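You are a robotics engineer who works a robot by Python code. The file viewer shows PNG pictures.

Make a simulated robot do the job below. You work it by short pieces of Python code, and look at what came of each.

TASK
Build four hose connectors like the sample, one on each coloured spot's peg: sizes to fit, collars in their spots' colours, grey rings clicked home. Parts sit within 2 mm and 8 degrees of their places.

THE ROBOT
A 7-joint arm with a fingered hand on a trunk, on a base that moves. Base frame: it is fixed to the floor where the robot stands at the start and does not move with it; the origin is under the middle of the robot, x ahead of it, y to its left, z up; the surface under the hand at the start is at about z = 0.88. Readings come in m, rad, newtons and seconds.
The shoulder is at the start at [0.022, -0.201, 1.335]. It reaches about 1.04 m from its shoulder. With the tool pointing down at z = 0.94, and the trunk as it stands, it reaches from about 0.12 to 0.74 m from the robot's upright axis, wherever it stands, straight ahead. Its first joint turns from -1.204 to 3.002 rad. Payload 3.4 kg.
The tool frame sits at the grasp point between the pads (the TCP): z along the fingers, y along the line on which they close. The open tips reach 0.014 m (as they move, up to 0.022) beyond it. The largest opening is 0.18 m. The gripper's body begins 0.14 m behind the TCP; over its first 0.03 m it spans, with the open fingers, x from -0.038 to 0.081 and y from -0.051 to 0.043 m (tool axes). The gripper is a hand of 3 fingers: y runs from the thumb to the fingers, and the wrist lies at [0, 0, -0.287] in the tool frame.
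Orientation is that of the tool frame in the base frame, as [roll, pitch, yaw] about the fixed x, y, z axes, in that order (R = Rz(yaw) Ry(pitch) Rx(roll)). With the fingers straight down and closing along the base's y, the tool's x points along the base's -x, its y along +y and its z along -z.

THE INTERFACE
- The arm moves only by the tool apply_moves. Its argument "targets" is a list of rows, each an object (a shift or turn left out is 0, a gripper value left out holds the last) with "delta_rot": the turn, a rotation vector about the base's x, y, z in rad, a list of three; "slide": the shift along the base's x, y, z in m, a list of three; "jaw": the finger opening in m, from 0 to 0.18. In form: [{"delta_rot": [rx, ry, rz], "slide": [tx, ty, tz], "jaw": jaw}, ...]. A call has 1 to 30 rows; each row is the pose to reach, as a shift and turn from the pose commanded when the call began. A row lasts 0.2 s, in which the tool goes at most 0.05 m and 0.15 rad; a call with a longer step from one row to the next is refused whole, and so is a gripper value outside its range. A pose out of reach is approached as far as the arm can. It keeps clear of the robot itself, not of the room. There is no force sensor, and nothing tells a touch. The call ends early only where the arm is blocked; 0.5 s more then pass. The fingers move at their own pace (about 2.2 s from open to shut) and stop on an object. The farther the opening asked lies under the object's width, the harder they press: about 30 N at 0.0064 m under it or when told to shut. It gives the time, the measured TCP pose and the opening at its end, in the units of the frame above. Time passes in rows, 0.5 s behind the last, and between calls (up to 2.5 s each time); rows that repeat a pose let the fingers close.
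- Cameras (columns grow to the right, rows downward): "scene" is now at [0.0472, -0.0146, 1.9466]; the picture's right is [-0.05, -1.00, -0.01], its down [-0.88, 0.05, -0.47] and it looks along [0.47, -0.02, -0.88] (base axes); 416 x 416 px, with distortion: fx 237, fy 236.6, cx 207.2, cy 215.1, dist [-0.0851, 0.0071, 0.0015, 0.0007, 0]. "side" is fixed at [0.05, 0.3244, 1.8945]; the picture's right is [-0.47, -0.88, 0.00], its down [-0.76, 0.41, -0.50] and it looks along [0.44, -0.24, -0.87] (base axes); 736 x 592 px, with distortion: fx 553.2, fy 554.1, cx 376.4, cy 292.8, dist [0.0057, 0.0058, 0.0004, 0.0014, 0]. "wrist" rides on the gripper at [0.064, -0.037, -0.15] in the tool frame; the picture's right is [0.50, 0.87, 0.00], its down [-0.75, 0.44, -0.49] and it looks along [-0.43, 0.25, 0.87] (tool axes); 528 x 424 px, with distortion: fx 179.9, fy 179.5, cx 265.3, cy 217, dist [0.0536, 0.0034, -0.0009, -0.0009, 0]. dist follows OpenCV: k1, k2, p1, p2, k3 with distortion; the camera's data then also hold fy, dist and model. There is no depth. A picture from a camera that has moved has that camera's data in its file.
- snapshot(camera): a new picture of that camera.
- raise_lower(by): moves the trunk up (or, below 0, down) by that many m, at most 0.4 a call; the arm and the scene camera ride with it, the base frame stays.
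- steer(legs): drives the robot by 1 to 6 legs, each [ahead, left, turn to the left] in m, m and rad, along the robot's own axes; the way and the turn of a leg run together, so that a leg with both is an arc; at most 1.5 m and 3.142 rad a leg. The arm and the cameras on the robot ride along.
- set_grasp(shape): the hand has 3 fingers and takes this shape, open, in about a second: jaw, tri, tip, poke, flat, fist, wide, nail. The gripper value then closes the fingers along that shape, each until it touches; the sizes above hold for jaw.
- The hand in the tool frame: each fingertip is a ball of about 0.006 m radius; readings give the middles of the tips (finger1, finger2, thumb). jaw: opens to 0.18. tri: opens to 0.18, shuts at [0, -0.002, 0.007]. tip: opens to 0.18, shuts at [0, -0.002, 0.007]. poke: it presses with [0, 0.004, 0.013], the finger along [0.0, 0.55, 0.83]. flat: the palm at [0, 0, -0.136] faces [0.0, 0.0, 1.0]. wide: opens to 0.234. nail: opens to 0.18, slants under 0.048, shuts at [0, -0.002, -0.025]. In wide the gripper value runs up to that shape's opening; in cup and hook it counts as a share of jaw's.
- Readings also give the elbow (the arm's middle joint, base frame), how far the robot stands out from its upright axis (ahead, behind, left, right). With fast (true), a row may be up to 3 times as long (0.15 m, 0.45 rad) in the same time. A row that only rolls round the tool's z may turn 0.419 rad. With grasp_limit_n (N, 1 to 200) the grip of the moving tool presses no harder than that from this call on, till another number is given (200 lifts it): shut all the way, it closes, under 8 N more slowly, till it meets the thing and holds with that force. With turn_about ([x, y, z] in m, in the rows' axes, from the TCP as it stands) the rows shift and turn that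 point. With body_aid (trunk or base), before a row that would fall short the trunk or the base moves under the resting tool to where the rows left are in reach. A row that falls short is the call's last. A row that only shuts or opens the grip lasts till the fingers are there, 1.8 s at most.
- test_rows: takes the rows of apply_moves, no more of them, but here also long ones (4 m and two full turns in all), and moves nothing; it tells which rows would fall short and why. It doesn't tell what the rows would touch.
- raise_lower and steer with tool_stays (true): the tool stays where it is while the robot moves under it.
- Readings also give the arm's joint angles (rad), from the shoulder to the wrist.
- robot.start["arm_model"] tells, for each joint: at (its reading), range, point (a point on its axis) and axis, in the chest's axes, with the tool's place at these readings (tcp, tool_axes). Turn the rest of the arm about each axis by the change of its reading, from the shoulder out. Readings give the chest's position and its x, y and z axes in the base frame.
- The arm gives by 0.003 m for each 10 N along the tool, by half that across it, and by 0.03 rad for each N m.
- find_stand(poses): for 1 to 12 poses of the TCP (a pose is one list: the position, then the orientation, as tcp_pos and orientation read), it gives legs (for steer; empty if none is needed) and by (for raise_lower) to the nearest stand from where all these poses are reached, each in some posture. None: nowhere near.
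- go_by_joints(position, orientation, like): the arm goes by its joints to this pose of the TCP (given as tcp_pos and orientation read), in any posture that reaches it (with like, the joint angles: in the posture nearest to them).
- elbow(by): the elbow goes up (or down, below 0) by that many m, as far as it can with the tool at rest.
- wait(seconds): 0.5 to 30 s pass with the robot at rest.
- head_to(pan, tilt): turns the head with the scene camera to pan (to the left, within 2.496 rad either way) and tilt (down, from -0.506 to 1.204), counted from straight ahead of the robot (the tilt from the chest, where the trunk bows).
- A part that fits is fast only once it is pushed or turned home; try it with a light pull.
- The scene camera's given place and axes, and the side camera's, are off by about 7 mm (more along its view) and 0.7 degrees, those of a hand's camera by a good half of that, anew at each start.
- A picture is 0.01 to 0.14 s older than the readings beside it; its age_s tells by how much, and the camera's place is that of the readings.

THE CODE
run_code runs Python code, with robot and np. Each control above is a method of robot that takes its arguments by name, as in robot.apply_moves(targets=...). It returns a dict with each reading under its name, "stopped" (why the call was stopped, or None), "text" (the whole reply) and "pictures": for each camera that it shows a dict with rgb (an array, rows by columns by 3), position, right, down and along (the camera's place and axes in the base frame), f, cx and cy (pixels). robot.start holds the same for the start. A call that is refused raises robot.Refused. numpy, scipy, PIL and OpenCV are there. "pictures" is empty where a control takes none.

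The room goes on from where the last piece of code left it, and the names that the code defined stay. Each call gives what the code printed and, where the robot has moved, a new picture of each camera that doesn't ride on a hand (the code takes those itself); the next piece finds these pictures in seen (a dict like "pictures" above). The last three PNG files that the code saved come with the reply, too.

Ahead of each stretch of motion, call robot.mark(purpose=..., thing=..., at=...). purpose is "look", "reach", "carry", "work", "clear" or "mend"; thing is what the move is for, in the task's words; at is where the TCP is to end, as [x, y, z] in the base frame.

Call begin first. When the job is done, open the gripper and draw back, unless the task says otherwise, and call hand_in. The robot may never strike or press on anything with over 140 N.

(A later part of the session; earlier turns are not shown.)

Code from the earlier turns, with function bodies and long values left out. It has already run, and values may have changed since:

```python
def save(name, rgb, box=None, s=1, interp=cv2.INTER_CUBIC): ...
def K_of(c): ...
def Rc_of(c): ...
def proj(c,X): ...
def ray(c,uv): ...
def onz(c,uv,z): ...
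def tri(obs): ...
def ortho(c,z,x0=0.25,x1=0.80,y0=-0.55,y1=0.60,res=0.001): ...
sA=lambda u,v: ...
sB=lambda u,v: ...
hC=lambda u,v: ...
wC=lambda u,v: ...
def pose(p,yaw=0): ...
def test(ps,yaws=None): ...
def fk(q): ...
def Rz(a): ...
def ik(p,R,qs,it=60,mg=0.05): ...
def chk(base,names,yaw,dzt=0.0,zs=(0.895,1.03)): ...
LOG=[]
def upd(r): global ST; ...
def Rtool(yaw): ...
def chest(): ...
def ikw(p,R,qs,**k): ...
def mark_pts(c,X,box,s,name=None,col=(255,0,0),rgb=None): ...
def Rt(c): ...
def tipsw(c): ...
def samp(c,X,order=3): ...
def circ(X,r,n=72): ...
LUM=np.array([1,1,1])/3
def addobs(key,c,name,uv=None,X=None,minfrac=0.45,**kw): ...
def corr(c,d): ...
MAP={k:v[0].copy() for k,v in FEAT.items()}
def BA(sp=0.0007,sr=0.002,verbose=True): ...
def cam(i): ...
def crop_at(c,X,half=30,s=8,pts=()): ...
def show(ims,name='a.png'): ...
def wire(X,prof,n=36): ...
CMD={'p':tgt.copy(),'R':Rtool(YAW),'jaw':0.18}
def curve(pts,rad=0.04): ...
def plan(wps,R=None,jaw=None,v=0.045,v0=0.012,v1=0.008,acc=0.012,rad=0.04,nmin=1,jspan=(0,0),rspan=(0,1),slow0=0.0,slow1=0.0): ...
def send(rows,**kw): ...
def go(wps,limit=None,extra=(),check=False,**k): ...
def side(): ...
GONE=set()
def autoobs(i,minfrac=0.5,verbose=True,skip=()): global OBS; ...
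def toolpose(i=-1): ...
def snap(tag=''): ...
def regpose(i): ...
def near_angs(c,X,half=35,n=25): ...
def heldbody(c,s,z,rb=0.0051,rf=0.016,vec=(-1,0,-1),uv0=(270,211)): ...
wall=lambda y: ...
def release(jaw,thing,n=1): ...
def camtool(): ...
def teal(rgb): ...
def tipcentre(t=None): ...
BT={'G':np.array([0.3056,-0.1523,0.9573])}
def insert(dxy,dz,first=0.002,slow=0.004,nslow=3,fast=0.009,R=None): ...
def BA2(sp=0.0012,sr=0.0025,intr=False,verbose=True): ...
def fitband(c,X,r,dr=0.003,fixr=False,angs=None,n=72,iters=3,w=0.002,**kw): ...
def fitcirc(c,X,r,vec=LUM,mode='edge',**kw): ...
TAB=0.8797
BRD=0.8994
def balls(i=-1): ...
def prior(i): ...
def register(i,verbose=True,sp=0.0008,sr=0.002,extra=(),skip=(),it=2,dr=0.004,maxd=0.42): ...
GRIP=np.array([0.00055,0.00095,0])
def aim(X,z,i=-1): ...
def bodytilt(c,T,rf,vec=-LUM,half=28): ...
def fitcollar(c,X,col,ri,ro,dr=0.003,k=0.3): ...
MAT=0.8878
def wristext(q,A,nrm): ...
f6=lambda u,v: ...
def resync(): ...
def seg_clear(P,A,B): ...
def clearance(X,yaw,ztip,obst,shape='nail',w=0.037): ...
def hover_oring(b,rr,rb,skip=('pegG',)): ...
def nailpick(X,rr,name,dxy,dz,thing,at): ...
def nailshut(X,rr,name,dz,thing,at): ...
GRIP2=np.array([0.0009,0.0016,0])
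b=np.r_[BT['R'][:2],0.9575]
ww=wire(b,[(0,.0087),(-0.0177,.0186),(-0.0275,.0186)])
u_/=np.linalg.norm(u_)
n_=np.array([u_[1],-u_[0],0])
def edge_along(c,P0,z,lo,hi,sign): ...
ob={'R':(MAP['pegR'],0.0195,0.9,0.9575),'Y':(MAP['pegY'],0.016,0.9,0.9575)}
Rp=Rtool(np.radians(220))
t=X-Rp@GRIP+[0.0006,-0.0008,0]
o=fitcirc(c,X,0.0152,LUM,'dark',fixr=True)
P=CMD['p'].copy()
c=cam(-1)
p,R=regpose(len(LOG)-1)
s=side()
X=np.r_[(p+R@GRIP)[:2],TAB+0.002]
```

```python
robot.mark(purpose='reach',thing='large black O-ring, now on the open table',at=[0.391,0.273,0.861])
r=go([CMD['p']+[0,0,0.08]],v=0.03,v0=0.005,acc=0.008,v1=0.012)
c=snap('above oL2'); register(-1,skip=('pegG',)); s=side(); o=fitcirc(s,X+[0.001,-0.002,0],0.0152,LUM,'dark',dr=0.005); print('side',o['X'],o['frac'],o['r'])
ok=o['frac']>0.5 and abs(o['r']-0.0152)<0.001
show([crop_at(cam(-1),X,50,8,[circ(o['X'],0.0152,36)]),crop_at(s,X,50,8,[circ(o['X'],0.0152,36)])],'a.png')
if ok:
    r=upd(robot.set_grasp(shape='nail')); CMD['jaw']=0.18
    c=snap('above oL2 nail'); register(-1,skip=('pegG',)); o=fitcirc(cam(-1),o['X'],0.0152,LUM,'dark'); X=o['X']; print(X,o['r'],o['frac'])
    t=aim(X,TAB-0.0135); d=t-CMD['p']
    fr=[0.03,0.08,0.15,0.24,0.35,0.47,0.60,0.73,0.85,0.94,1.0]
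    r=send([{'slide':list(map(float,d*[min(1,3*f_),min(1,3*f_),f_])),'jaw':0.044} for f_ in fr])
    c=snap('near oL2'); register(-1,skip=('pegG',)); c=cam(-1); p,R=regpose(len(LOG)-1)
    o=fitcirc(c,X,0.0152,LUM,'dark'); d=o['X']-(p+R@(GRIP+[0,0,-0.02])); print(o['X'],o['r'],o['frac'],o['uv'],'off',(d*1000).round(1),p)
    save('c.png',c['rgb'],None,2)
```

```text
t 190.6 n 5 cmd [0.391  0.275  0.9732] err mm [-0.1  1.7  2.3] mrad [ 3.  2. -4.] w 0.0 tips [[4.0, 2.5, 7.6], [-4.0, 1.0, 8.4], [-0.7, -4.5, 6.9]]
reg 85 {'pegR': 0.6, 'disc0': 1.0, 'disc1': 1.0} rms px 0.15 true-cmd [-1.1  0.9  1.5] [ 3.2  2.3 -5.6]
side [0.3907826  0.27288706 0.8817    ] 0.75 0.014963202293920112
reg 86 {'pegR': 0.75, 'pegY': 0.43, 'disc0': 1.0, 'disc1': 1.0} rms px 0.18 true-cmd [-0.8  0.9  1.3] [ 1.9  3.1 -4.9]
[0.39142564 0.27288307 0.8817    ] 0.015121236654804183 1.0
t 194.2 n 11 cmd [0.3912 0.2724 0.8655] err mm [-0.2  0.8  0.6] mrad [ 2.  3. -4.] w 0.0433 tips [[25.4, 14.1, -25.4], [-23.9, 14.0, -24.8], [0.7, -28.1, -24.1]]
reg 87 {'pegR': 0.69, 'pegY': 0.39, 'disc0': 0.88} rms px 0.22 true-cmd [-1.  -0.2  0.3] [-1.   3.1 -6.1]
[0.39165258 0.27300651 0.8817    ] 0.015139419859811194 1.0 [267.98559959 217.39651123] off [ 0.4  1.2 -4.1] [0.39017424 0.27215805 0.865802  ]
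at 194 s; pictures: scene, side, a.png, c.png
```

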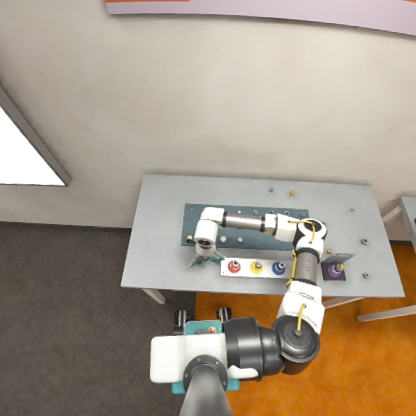

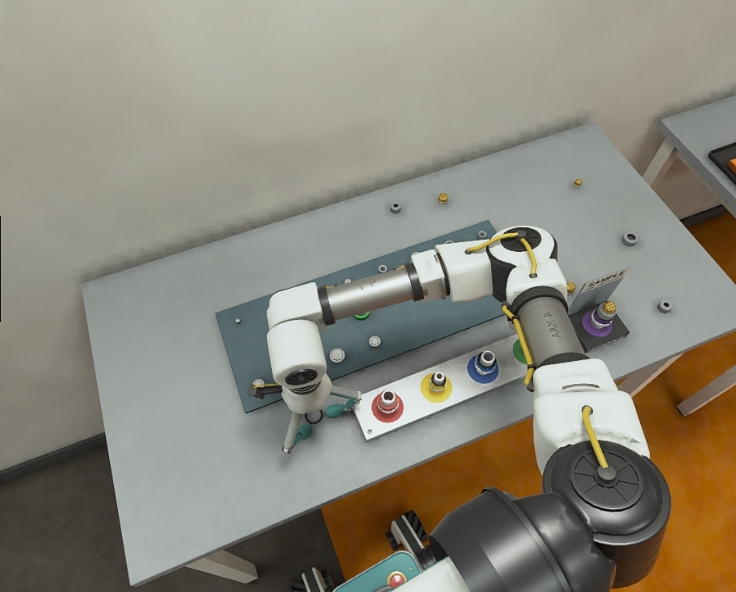

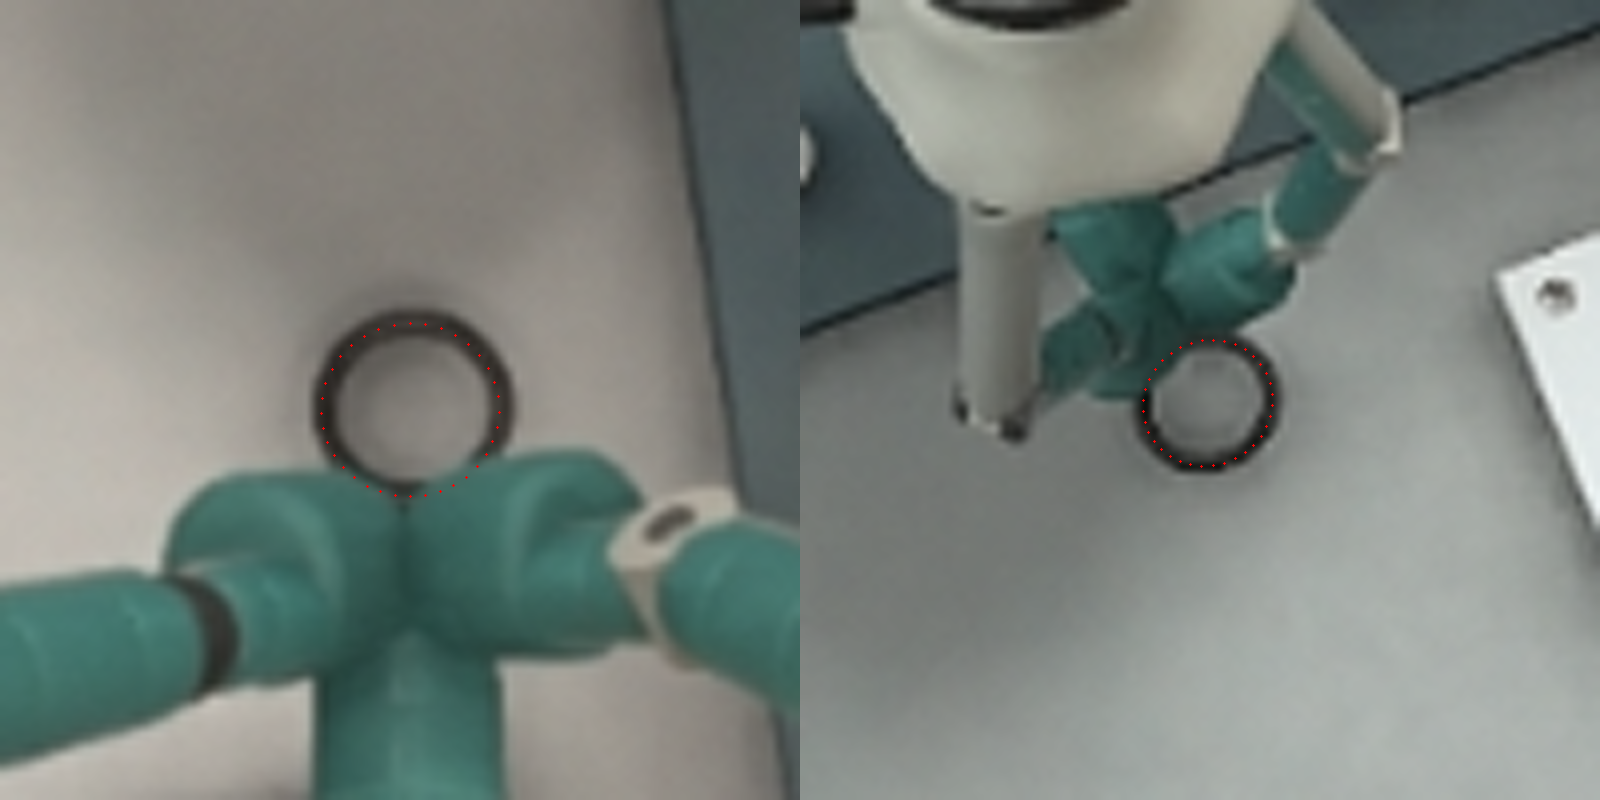

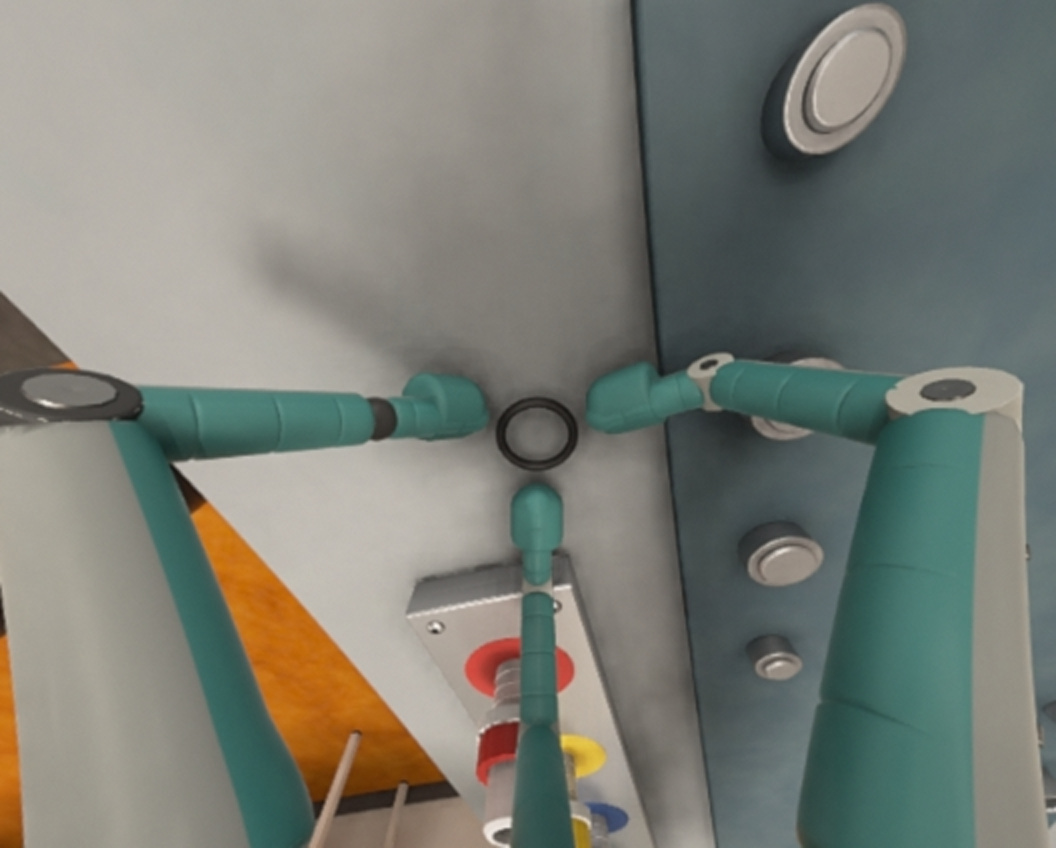

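```python
r=send([{'slide':[0.0003,0.0007,-0.0032]},{'slide':[0.0003,0.0007,-0.0059]}])
c=snap('on oL2'); register(-1,skip=('pegG',)); c=cam(-1); p,R=regpose(len(LOG)-1)
o=fitcirc(c,X,0.0152,LUM,'dark'); print(o['X'],o['frac'],o['uv'],p)
if p[2]-CMD['p'][2]>0.0008 and np.linalg.norm(o['uv']-[268,220.7])<2.5:
    nailshut(X,0.0152,'oL2',0,'large O-ring onto the red connector',[BT['R'][0],BT['R'][1],0.926])
```

```text
t 195.2 n 2 cmd [0.3915 0.2731 0.8596] err mm [-0.2  0.4  3.2] mrad [ 6.  3. -0.] w 0.0436 tips [[24.3, 13.9, -24.9], [-23.9, 14.0, -24.8], [0.7, -28.1, -24.1]]
reg 88 {'pegR': 0.69, 'pegY': 0.43, 'disc0': 0.74} rms px 0.61 true-cmd [-2.2 -0.8  1.9] [ 4.1  0.4 -2.5]
[0.39109089 0.27251455 0.8817    ] 1.0 [268.68070261 220.36492094] [0.38931352 0.27231728 0.86156794]
t 196.1 n 1 cmd [0.3915 0.2731 0.8596] err mm [0.7 0.7 3.6] mrad [ 6.  3. -2.] w 0.0297 tips [[18.9, 11.0, -24.1], [-18.5, 10.8, -24.9], [-0.8, -19.3, -25.1]]
reg 89 {'pegR': 0.67, 'pegY': 0.42, 'disc0': 0.81} rms px 0.24 true-cmd [-1.7  0.6  2.2] [ 4.   2.9 -4.5]
[0.39141065 0.27300213 0.8817    ] 0.8055555555555556 [268.89385926 221.16740805] [0.38973001 0.27373395 0.8618481 ] (array([ 0.00024988,  0.00157153, -0.0247    ]), np.float64(0.02089791609677109))
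t 197.3 n 3 cmd [0.3915 0.2731 0.8836] err mm [-1.   0.2  0.3] mrad [ 3.  2. -2.] w 0.0221 tips [[12.0, 7.7, -27.0], [-13.2, 7.3, -27.6], [0.6, -14.9, -27.1]]
reg 90 {'pegR': 0.69, 'pegY': 0.49, 'disc0': 1.0} rms px 0.23 true-cmd [-1.6  0.5 -0.3] [ 0.8  3.2 -5.4]
[0.39198662 0.27571325 0.90085179] 0.014864658848126421 0.18055555555555555 [268.17625682 216.78178686] [0.38986636 0.27355183 0.88335179] (array([-0.00047808, -0.00018097, -0.02723333]), np.float64(0.014758460034940924))
at 197 s; pictures: scene, side, b.png
```

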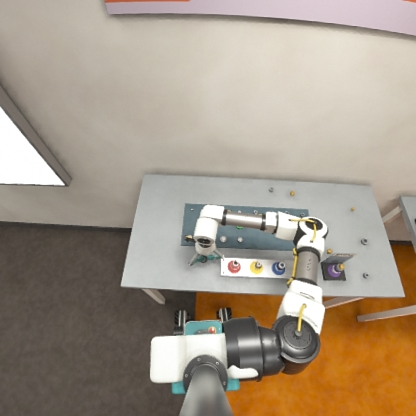

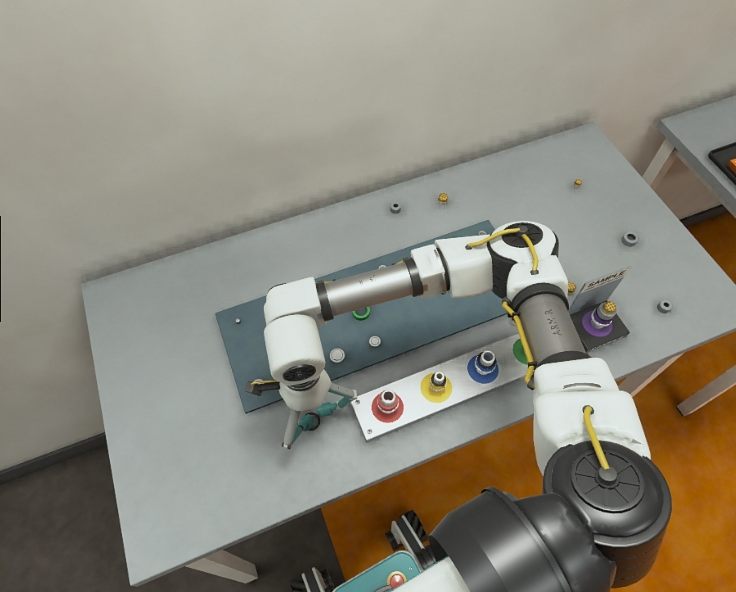

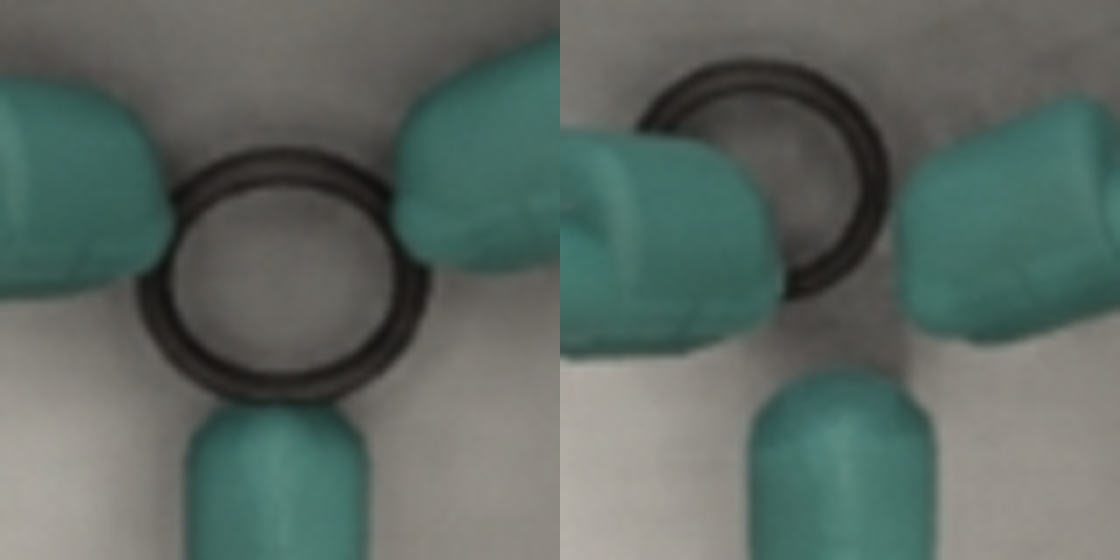

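```python
c=snap('after slip'); register(-1,skip=('pegG',)); c=cam(-1); s=side()
X0=onz(c,[(256,203)],TAB+0.002)[0]
o=fitcirc(c,X0,0.0152,LUM,'dark',dr=0.005,fixr=True); o2=fitcirc(s,o['X'],0.0152,LUM,'dark',dr=0.004,fixr=True); print(o['X'],o['frac'],o2['X'],o2['frac'])
X=o['X']; show([crop_at(c,X,50,8,[circ(X,0.0152,36)]),crop_at(s,X,50,8,[circ(X,0.0152,36)])],'a.png')
for i in (23,24,58,59,65,66,89): print(LOG[i]['tag'],(LOG[i]['tips']*1000).round(1).tolist(),(np.linalg.norm(LOG[i]['tips'][:,:2],axis=1)*1000).round(1))
```

```text
reg 91 {'pegR': 0.69, 'pegY': 0.47, 'disc0': 1.0} rms px 0.24 true-cmd [-1.5  0.5 -0.3] [ 1.2  3.1 -5.3]
[0.38266994 0.28256727 0.8817    ] 0.4722222222222222 [0.38242223 0.2830603  0.8817    ] 0.4583333333333333
shut oS2 [[16.9, 9.0, -26.1], [-15.5, 8.1, -24.7], [0.5, -16.8, -25.8]] [19.1 17.5 16.8]
lift oS2 [[15.7, 8.4, -25.7], [-14.7, 9.2, -26.1], [0.7, -15.9, -26.1]] [17.8 17.3 15.9]
shut oS1 [[16.0, 9.2, -25.2], [-16.9, 8.7, -24.2], [-0.1, -17.2, -24.9]] [18.5 19.  17.2]
lift oS1 [[15.4, 7.7, -25.3], [-14.7, 8.2, -25.1], [0.5, -16.3, -25.5]] [17.2 16.8 16.3]
shut oL1 [[18.6, 11.5, -24.2], [-18.9, 9.7, -23.9], [0.3, -20.5, -24.9]] [21.9 21.2 20.5]
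lift oL1 [[18.3, 10.2, -25.9], [-17.6, 9.7, -25.9], [0.5, -19.3, -25.9]] [21.  20.1 19.3]
shut oL2 [[18.9, 11.0, -24.1], [-18.5, 10.8, -24.9], [-0.8, -19.3, -25.1]] [21.9 21.4 19.3]
at 198 s; pictures: a.png
```

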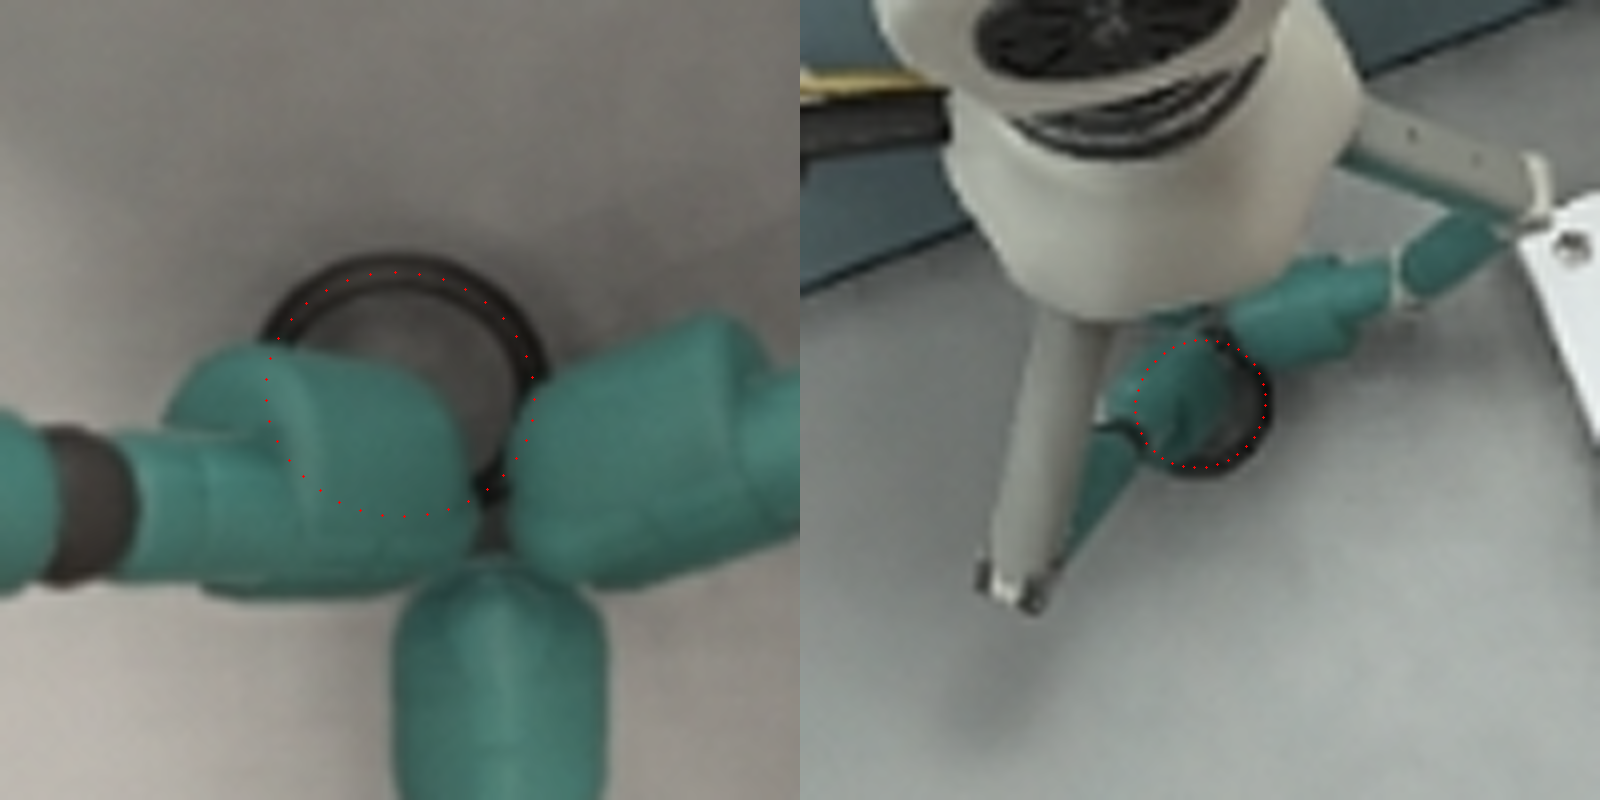

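```python
print(GRIP,GRIP2,BT,MAP.keys())
c=snap('re'); register(-1,skip=('pegG',)); c=cam(-1); s=side()
o=fitcirc(c,X,0.0153,LUM,'dark'); print(o['X'],o['r'],o['frac'],o['uv'])
save('a.png',c['rgb'],s=2); save('b.png',s['rgb'],s=1.6)
print(regpose(len(LOG)-1), tipcentre())
```

```text
[0.00055 0.00095 0.     ] [0.0009 0.0016 0.    ] {'G': array([ 0.30564287, -0.15258093,  0.9575    ]), 'B': array([ 0.31527636, -0.05381855,  0.9575    ]), 'Y': array([0.32483676, 0.04613385, 0.9575    ]), 'R': array([0.33478223, 0.14557707, 0.9575    ])} dict_keys(['pegR', 'pegY', 'pegB', 'pegG', 'oL1', 'oL2', 'oS1', 'oS2', 'disc0', 'disc1', 'disc2', 'disc3', 'mFR', 'mNR', 'mFL', 'mNL'])
reg 92 {'pegR': 0.69, 'pegY': 0.46, 'disc0': 1.0} rms px 0.24 true-cmd [-1.5  0.5 -0.3] [ 1.1  3.  -5.3]
[0.38268394 0.28256468 0.8817    ] 0.015190573765064714 0.4722222222222222 [255.5619594  203.50206517]
(array([0.39002018, 0.27356016, 0.88338089]), array([[ 0.76942548,  0.63872938, -0.00303461],
       [ 0.63873457, -0.76942631,  0.00114093],
       [-0.00160616, -0.00281617, -0.99999474]])) (array([-0.00047808, -0.00018097, -0.02723333]), np.float64(0.014758460034940924))
at 198 s; pictures: a.png, b.png
```

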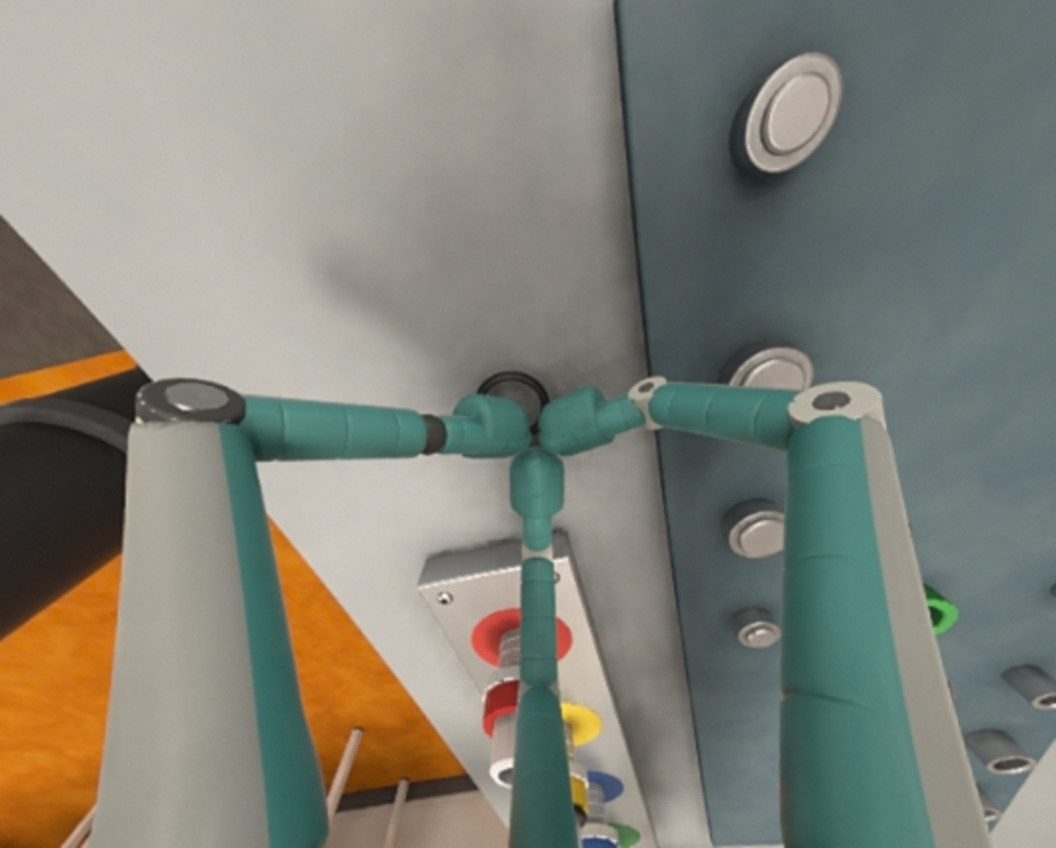

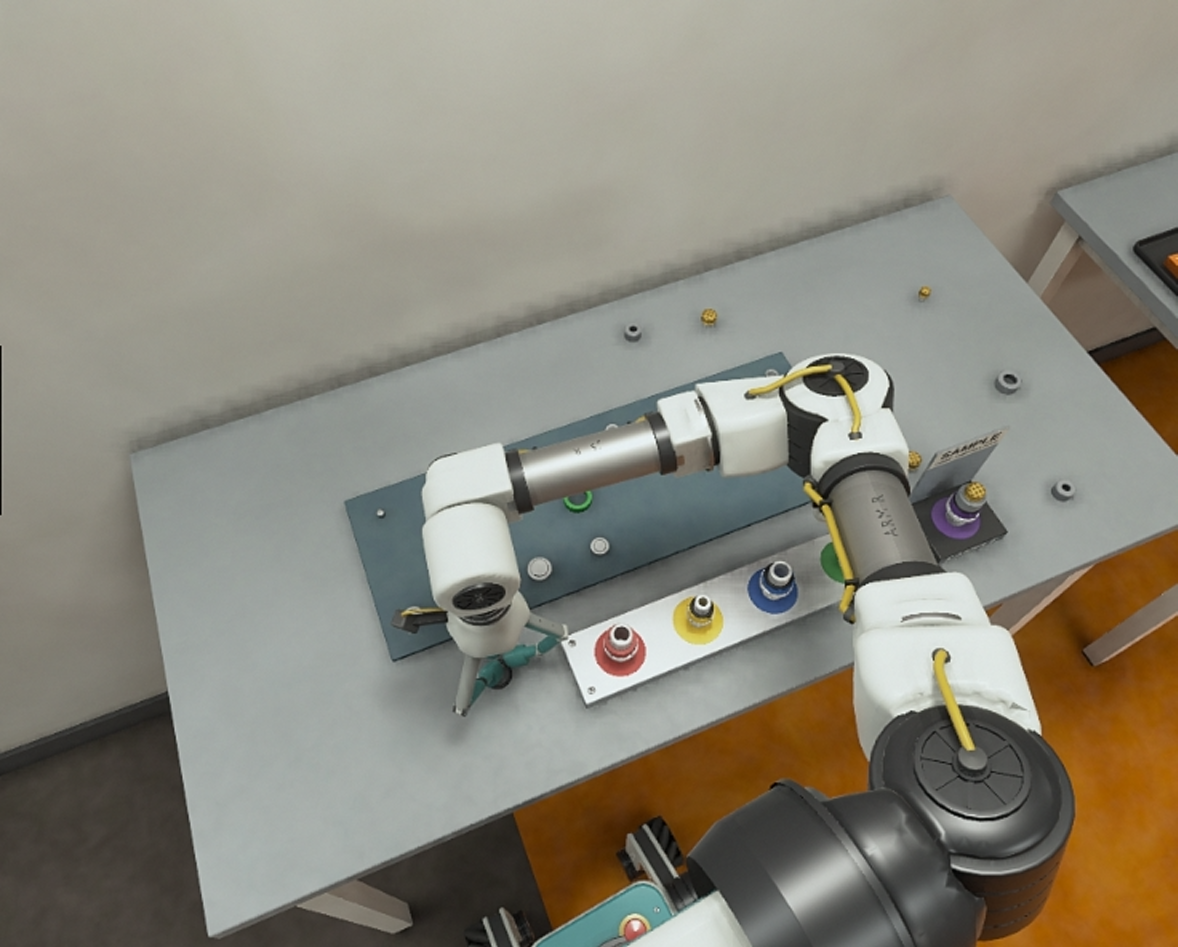

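```python
for i,c in enumerate(LOG):
    if i>52: print(i,c['tag'],c['cp'].round(4),c['tcp'].round(4),(tipcentre(c['tips'])[0]*1000).round(1),round(tipcentre(c['tips'])[1]*1000,1))
```

```text
53 colY down [0.3238 0.0472 0.9448] [0.3249 0.048  0.9453] [0.9 0.2 6.5] 18.9
54 colY released [0.3238 0.0472 0.9448] [0.3246 0.0476 0.9451] [-0.2  0.4  7. ] 27.6
55 above oS1 [0.3013 0.137  0.995 ] [0.3025 0.1376 0.9964] [0.3 0.4 8. ] 95.2
56 near oS1 [0.301  0.1371 0.8852] [0.3025 0.1374 0.8852] [  0.6  -0.  -26.2] 23.8
57 on oS1 [0.3019 0.1371 0.8798] [0.3028 0.1372 0.8809] [  0.9   0.7 -25.4] 24.5
58 shut oS1 [0.3019 0.1371 0.8798] [0.303  0.1377 0.8813] [ -0.3   1.  -24.8] 18.3
59 lift oS1 [0.3019 0.1371 0.9038] [0.3025 0.1377 0.9038] [  0.2   0.5 -25.3] 16.8
60 oring hover [0.3239 0.0453 0.947 ] [0.3259 0.0449 0.9459] [  0.2   0.5 -25.3] 16.8
61 oS1 down [0.324  0.0456 0.926 ] [0.3248 0.0461 0.9263] [  0.2   0.5 -25.3] 16.8
62 oS1 released [0.324  0.0456 0.926 ] [0.3247 0.0461 0.9263] [  0.9   0.1 -24.9] 27.8
63 near oL1 [ 0.7213 -0.0151  0.8662] [ 0.7219 -0.0151  0.8656] [ -0.4   0.7 -25. ] 28.4
64 on oL1 [ 0.7212 -0.0146  0.8604] [ 0.7209 -0.0148  0.8612] [ -0.3   0.8 -25.1] 28.5
65 shut oL1 [ 0.7212 -0.0146  0.8595] [ 0.7226 -0.0134  0.8618] [  0.3   0.7 -24.3] 21.2
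66 lift oL1 [ 0.7212 -0.0146  0.8835] [ 0.7217 -0.0138  0.8828] [  0.5   0.8 -25.9] 20.1
67 oring hover [ 0.3149 -0.0538  0.947 ] [ 0.3154 -0.0558  0.9471] [  0.2   1.  -25.3] 20.3
68 oL1 down [ 0.316 -0.053  0.926] [ 0.3171 -0.0529  0.9268] [ -0.3   0.7 -25.5] 20.0
69 oL1 released [ 0.316 -0.053  0.926] [ 0.3172 -0.0527  0.9267] [  0.1   0.8 -25.2] 29.1
70 over L2 [0.6091 0.1574 1.02  ] [0.6097 0.1583 1.0185] [-0.   0.5  6.9] 95.5
71 at L2 [0.6091 0.1572 0.9373] [0.6106 0.1579 0.9371] [-0.1  0.1  7. ] 26.7
72 closed L2 [0.6087 0.1576 0.9373] [0.6104 0.1575 0.9379] [-0.1  0.5  7. ] 16.8
73 L2 over R [0.335  0.1472 0.975 ] [0.3358 0.149  0.9753] [0.6 1.2 6.8] 15.9
74 L2 in R [0.3349 0.1458 0.9635] [0.3349 0.1476 0.964 ] [-0.2  0.7  7. ] 15.4
75 L2 down [0.3353 0.1459 0.9478] [0.3366 0.146  0.949 ] [-0.2  0.7  7. ] 15.4
76 L2 released [0.3353 0.1459 0.9478] [0.3366 0.1458 0.9486] [0.  0.3 7. ] 26.9
77 over colR [0.5313 0.1758 0.922 ] [0.5312 0.1763 0.9223] [0.3 0.1 6.8] 30.9
78 at colR [0.5311 0.1752 0.9016] [0.5316 0.1768 0.9027] [0.3 0.1 6.8] 30.9
79 closed colR [0.5312 0.1753 0.9016] [0.5315 0.1769 0.9023] [-0.1  1.1  6.7] 22.2
80 colR over R [0.3334 0.1462 0.9765] [0.3328 0.1461 0.9764] [0.4 0.8 7. ] 21.9
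81 colR down [0.3344 0.1461 0.9448] [0.3357 0.1475 0.9451] [0.4 0.8 7. ] 21.9
82 colR released [0.3344 0.1461 0.9448] [0.3355 0.1474 0.945 ] [0.5 0.3 6.7] 31.0
83 over oL2 [0.4047 0.1539 0.903 ] [0.4056 0.1525 0.9028] [-0.7 -1.4  7.6] 7.2
84 dragged [0.391  0.275  0.8932] [0.3915 0.2751 0.8968] [ 0.4 -0.1  7.6] 4.5
85 above oL2 [0.391  0.275  0.9732] [0.3909 0.2767 0.9755] [ 0.4 -0.1  7.6] 4.5
86 above oL2 nail [0.391  0.275  0.9732] [0.3911 0.2767 0.9754] [ 0.2 -1.8  8.4] 92.4
87 near oL2 [0.3912 0.2724 0.8655] [0.391  0.2732 0.8661] [  0.8   0.2 -24.8] 28.3
88 on oL2 [0.3915 0.2731 0.8596] [0.3913 0.2735 0.8628] [  0.2  -0.2 -24.6] 27.9
89 shut oL2 [0.3915 0.2731 0.8596] [0.3922 0.2738 0.8632] [  0.2   1.6 -24.7] 20.9
90 lift oL2 [0.3915 0.2731 0.8836] [0.3905 0.2733 0.8839] [ -0.5  -0.2 -27.2] 14.8
91 after slip [0.3915 0.2731 0.8836] [0.3905 0.2733 0.8839] [ -0.5  -0.2 -27.2] 14.8
92 re [0.3915 0.2731 0.8836] [0.3905 0.2733 0.8839] [ -0.5  -0.2 -27.2] 14.8
at 198 s; pictures: none, as the robot has not moved
```

```python
X=np.array([0.38268,0.28256,0.8817])
a=aim(X,TAB-0.0135); print(a)
robot.mark(purpose='mend',thing='large O-ring',at=[float(a[0]),float(a[1]),0.861])
go([np.r_[a[:2],0.881],np.r_[a[:2],TAB-0.0135]],jaw=0.044,v=0.007,v0=0.005,v1=0.004,rad=0.006,limit=30)
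c=snap('near oL2 b'); register(-1,skip=('pegG',)); c=cam(-1); p,R=regpose(len(LOG)-1)
o=fitcirc(c,X,0.0153,LUM,'dark'); print(o['X'],o['r'],o['frac'],o['uv'],p,tipcentre())
show([crop_at(c,X,40,10,balls())],'a.png')
```

```text
[0.38310722 0.28247028 0.86632758]
t 199.3 n 4 cmd [0.3831 0.2825 0.8662] err mm [ 1.1  0.4 -0.5] mrad [ 3.  2. -2.] w 0.0435 tips [[24.2, 14.0, -24.3], [-25.8, 13.8, -24.7], [-0.1, -28.3, -24.6]]
reg 93 {'pegR': 0.74, 'pegY': 0.39, 'disc0': 0.71} rms px 0.42 true-cmd [-1.4  0.2 -0.8] [ 1.6  2.1 -3.1]
[0.38215385 0.28246967 0.8817    ] 0.015162042483211596 1.0 [267.24016589 218.9538321 ] [0.38171494 0.28263465 0.86539931] (array([-0.0007452 ,  0.00020044, -0.02453333]), np.float64(0.028507737245905468))
at 199 s; pictures: scene, side, a.png
```

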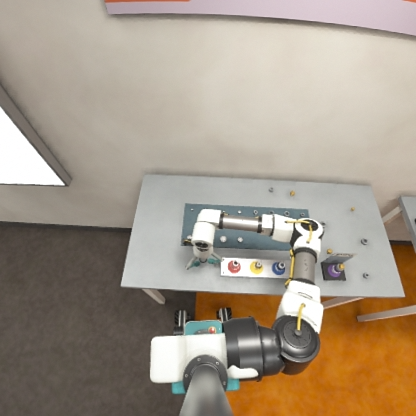

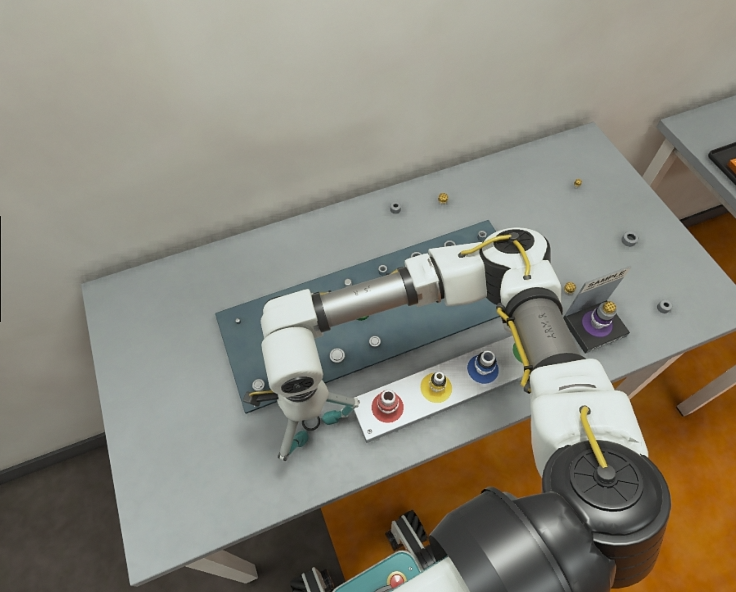

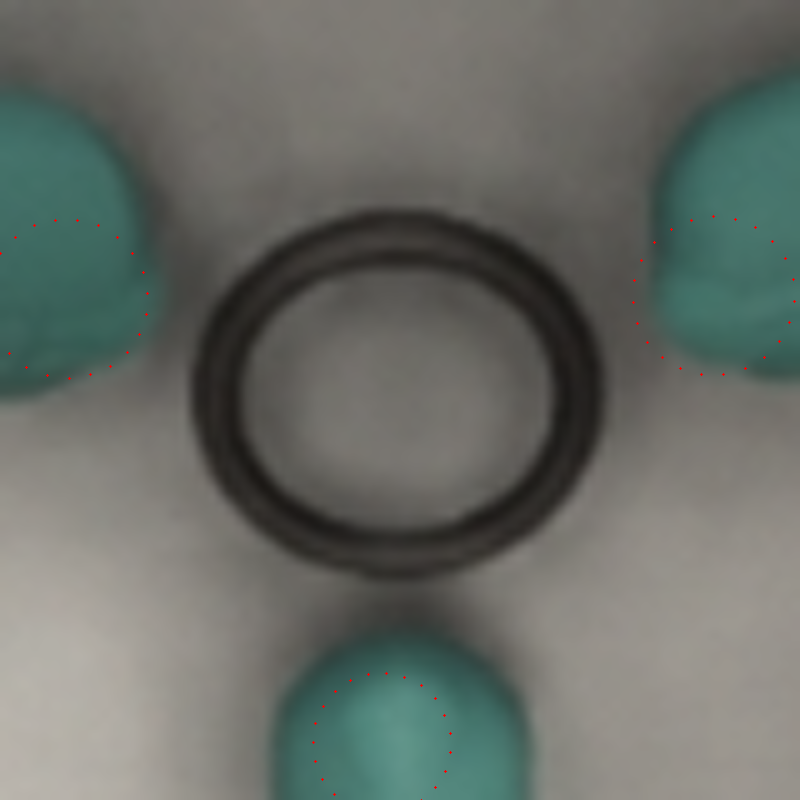

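```python
X=o['X']; d=X-onz(c,[(268,218.4)],0.8817)[0]; print(d)
send([{'slide':[float(d[0]),float(d[1]),-0.003]},{'slide':[float(d[0]),float(d[1]),-0.0056]}])
c=snap('on oL2 b'); register(-1,skip=('pegG',)); c=cam(-1); p,R=regpose(len(LOG)-1)
o=fitcirc(c,X,0.0153,LUM,'dark'); print(o['X'],o['r'],o['frac'],o['uv'],p,tipcentre())
ims=[crop_at(c,X,40,7)]
for i in (64,88):
    ci=cam(i); Xi=onz(ci,[(268,220.7)],0.8817)[0]; oi=fitcirc(ci,Xi,0.0153,LUM,'dark'); print(i,oi['uv'],regpose(i)[0]); ims.append(crop_at(ci,oi['X'],40,7))
show(ims,'a.png')
```

```text
[-0.00077715 -0.00028071  0.        ]
t 200.1 n 2 cmd [0.3823 0.2822 0.8606] err mm [0.7 0.1 1.6] mrad [ 5.  1. -2.] w 0.0437 tips [[24.2, 14.0, -24.3], [-25.8, 13.8, -24.7], [-0.1, -28.3, -24.6]]
reg 94 {'pegR': 0.75, 'pegY': 0.4} rms px 0.24 true-cmd [-1.3  0.9  1.2] [ 1.9  1.9 -5.5]
[0.38283951 0.28276442 0.8817    ] 0.015164412824051154 1.0 [268.96341943 220.77657821] [0.38099792 0.28312323 0.86183826] (array([-0.0007452 ,  0.00020044, -0.02453333]), np.float64(0.028507737245905468))
64 [268.73894945 220.9884211 ] [ 0.72053354 -0.01375054  0.86113344]
88 [268.67919096 220.36415805] [0.38931352 0.27231728 0.86156794]
at 200 s; pictures: scene, side, a.png
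```

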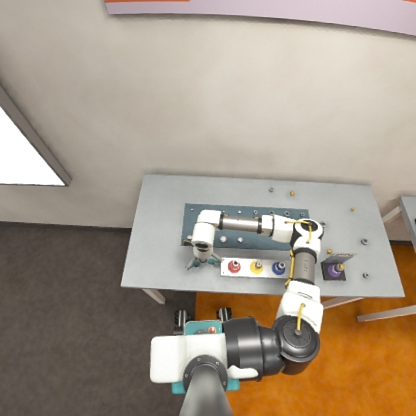

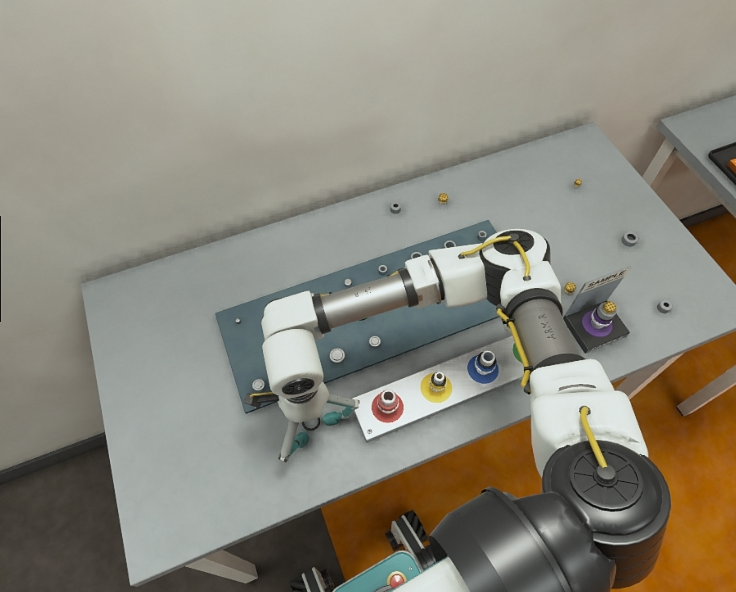

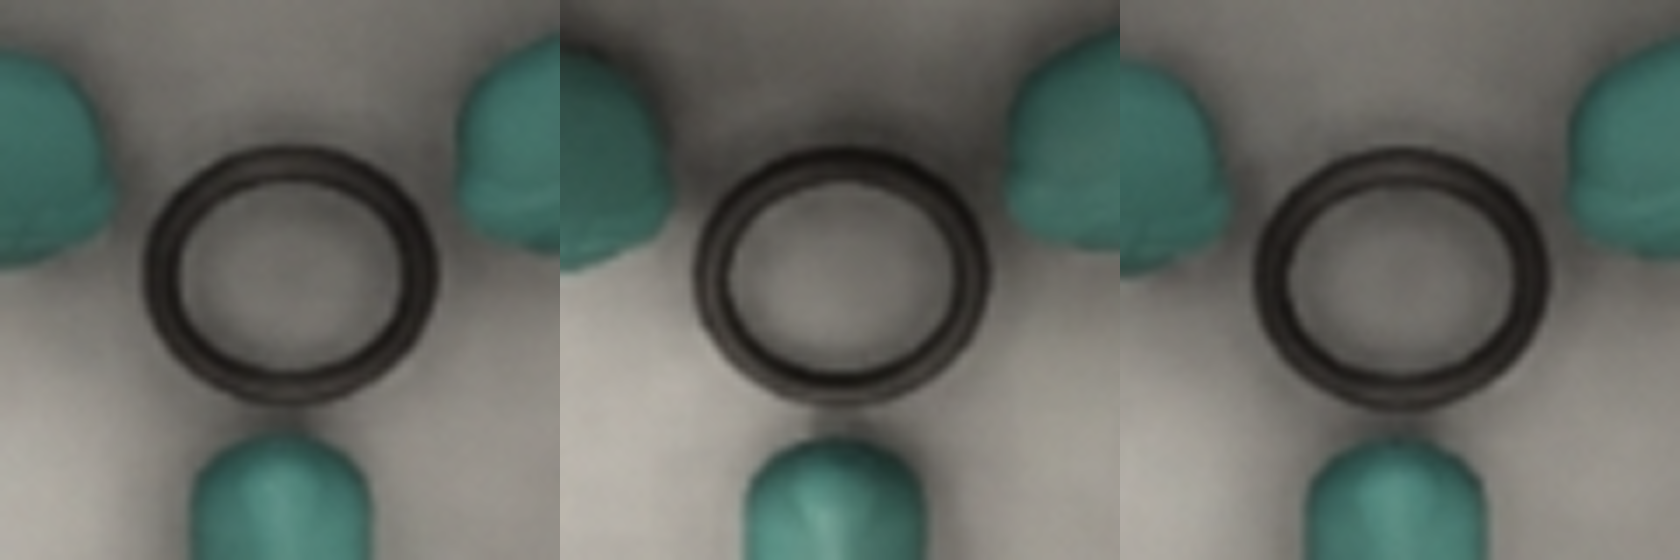

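```python
X=o['X']
r=send([{'jaw':0.0}],grasp_limit_n=5)
c=snap('shut oL2 b'); register(-1,skip=('pegG',)); c=cam(-1); p,R=regpose(len(LOG)-1)
o=fitcirc(c,X,0.0153,LUM,'dark'); print(o['X'],o['r'],o['frac'],o['uv'],p,tipcentre())
ims=[crop_at(c,X,40,7)]
for i in (65,89):
    ci=cam(i); Xi=onz(ci,[(268,220.7)],0.8817)[0]; oi=fitcirc(ci,Xi,0.0153,LUM,'dark'); print(i,oi['uv'],regpose(i)[0],LOG[i]['tips']); ims.append(crop_at(ci,oi['X'],40,7))
show(ims,'a.png')
```

```text
t 200.9 n 1 cmd [0.3823 0.2822 0.8606] err mm [-0.4  1.   1.2] mrad [ 5.  1. -2.] w 0.0287 tips [[19.5, 10.7, -23.9], [-19.6, 10.7, -24.1], [0.0, -20.2, -23.8]]
reg 95 {'pegR': 0.75, 'pegY': 0.39} rms px 0.22 true-cmd [-1.7  1.7  1.9] [ 3.2  3.2 -5.1]
[0.38179729 0.28330322 0.8817    ] 0.015188182384474067 0.8055555555555556 [268.24356447 220.79858755] [0.38060913 0.28385054 0.86247459] (array([-5.00000000e-05,  1.43446602e-03, -2.39333333e-02]), np.float64(0.021634523797517))
65 [268.7304823 221.0025217] [ 0.72230673 -0.01264226  0.86196198] [[ 0.0186  0.0115 -0.0242]
 [-0.0189  0.0097 -0.0239]
 [ 0.0003 -0.0205 -0.0249]]
89 [268.89136941 221.16983897] [0.38973001 0.27373395 0.8618481 ] [[ 0.0189  0.011  -0.0241]
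 [-0.0185  0.0108 -0.0249]
 [-0.0008 -0.0193 -0.0251]]
at 201 s; pictures: scene, side, a.png
```

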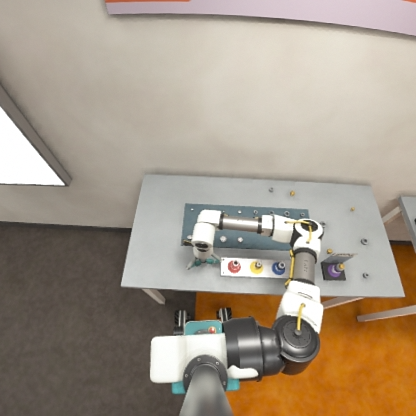

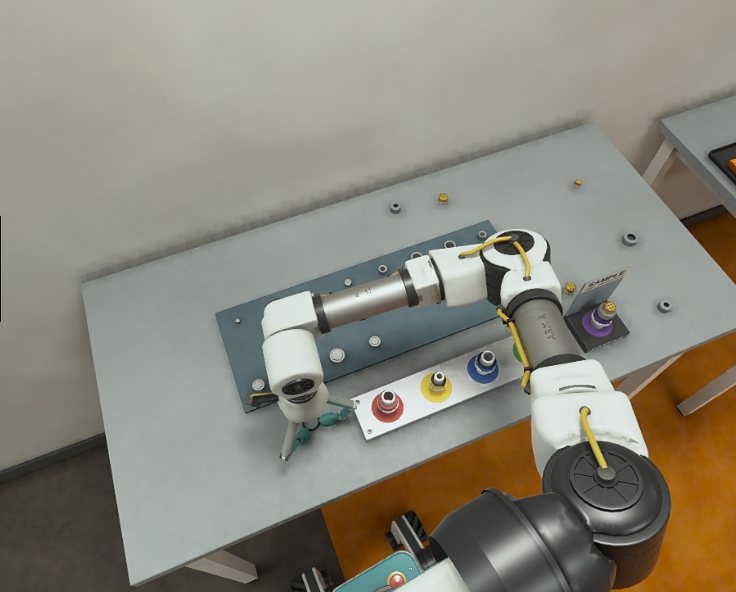

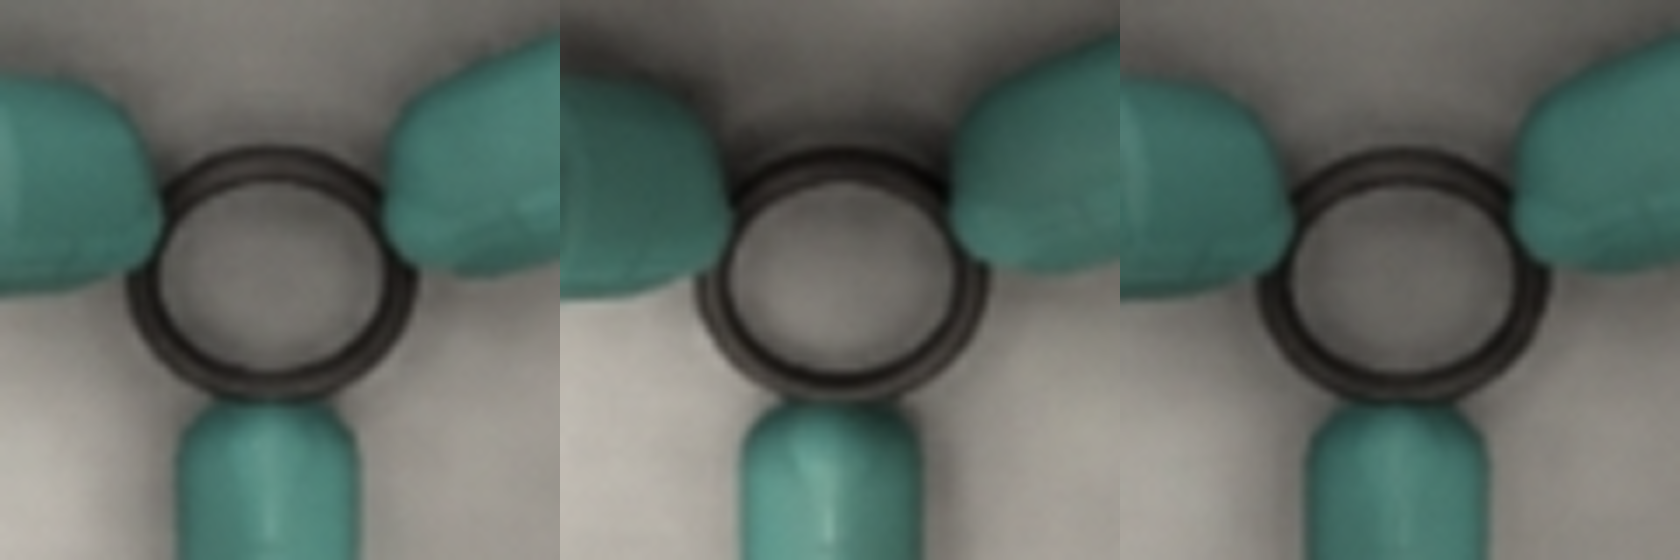

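```python
robot.mark(purpose='carry',thing='large O-ring',at=[0.3348,0.1456,0.926])
r=send([{'slide':[0,0,z]} for z in (0.004,0.010,0.018,0.026)])
c=snap('lift oL2 b'); register(-1,skip=('pegG',)); c=cam(-1); p,R=regpose(len(LOG)-1)
o=fitcirc(c,p+[0,0,0.0175],0.0153,LUM,'dark'); print(o['X'],o['r'],o['frac'],o['uv'],p,tipcentre())
ci=cam(66); oi=fitcirc(ci,regpose(66)[0]+[0,0,0.0175],0.0153,LUM,'dark'); print(oi['uv'])
show([crop_at(c,o['X'],40,8),crop_at(ci,oi['X'],40,8)],'a.png')
```

```text
t 202.4 n 4 cmd [0.3823 0.2822 0.8866] err mm [-1.1 -0.1  0.2] mrad [ 3.  2. -2.] w 0.0259 tips [[14.5, 8.0, -26.6], [-14.1, 8.2, -27.0], [0.1, -17.6, -27.2]]
reg 96 {'pegR': 0.74, 'pegY': 0.43, 'disc0': 1.0} rms px 0.20 true-cmd [-2.4  0.1 -0.1] [ 0.8  3.  -5.8]
[0.378931   0.28190983 0.90396266] 0.012823839216784578 0.20833333333333334 [265.73682087 220.43317637] [0.37990957 0.28231211 0.88646266] (array([ 0.00013796, -0.00077135, -0.02693333]), np.float64(0.016828688878559202))
[267.2943988 219.4666363]
at 203 s; pictures: scene, side, a.png
```

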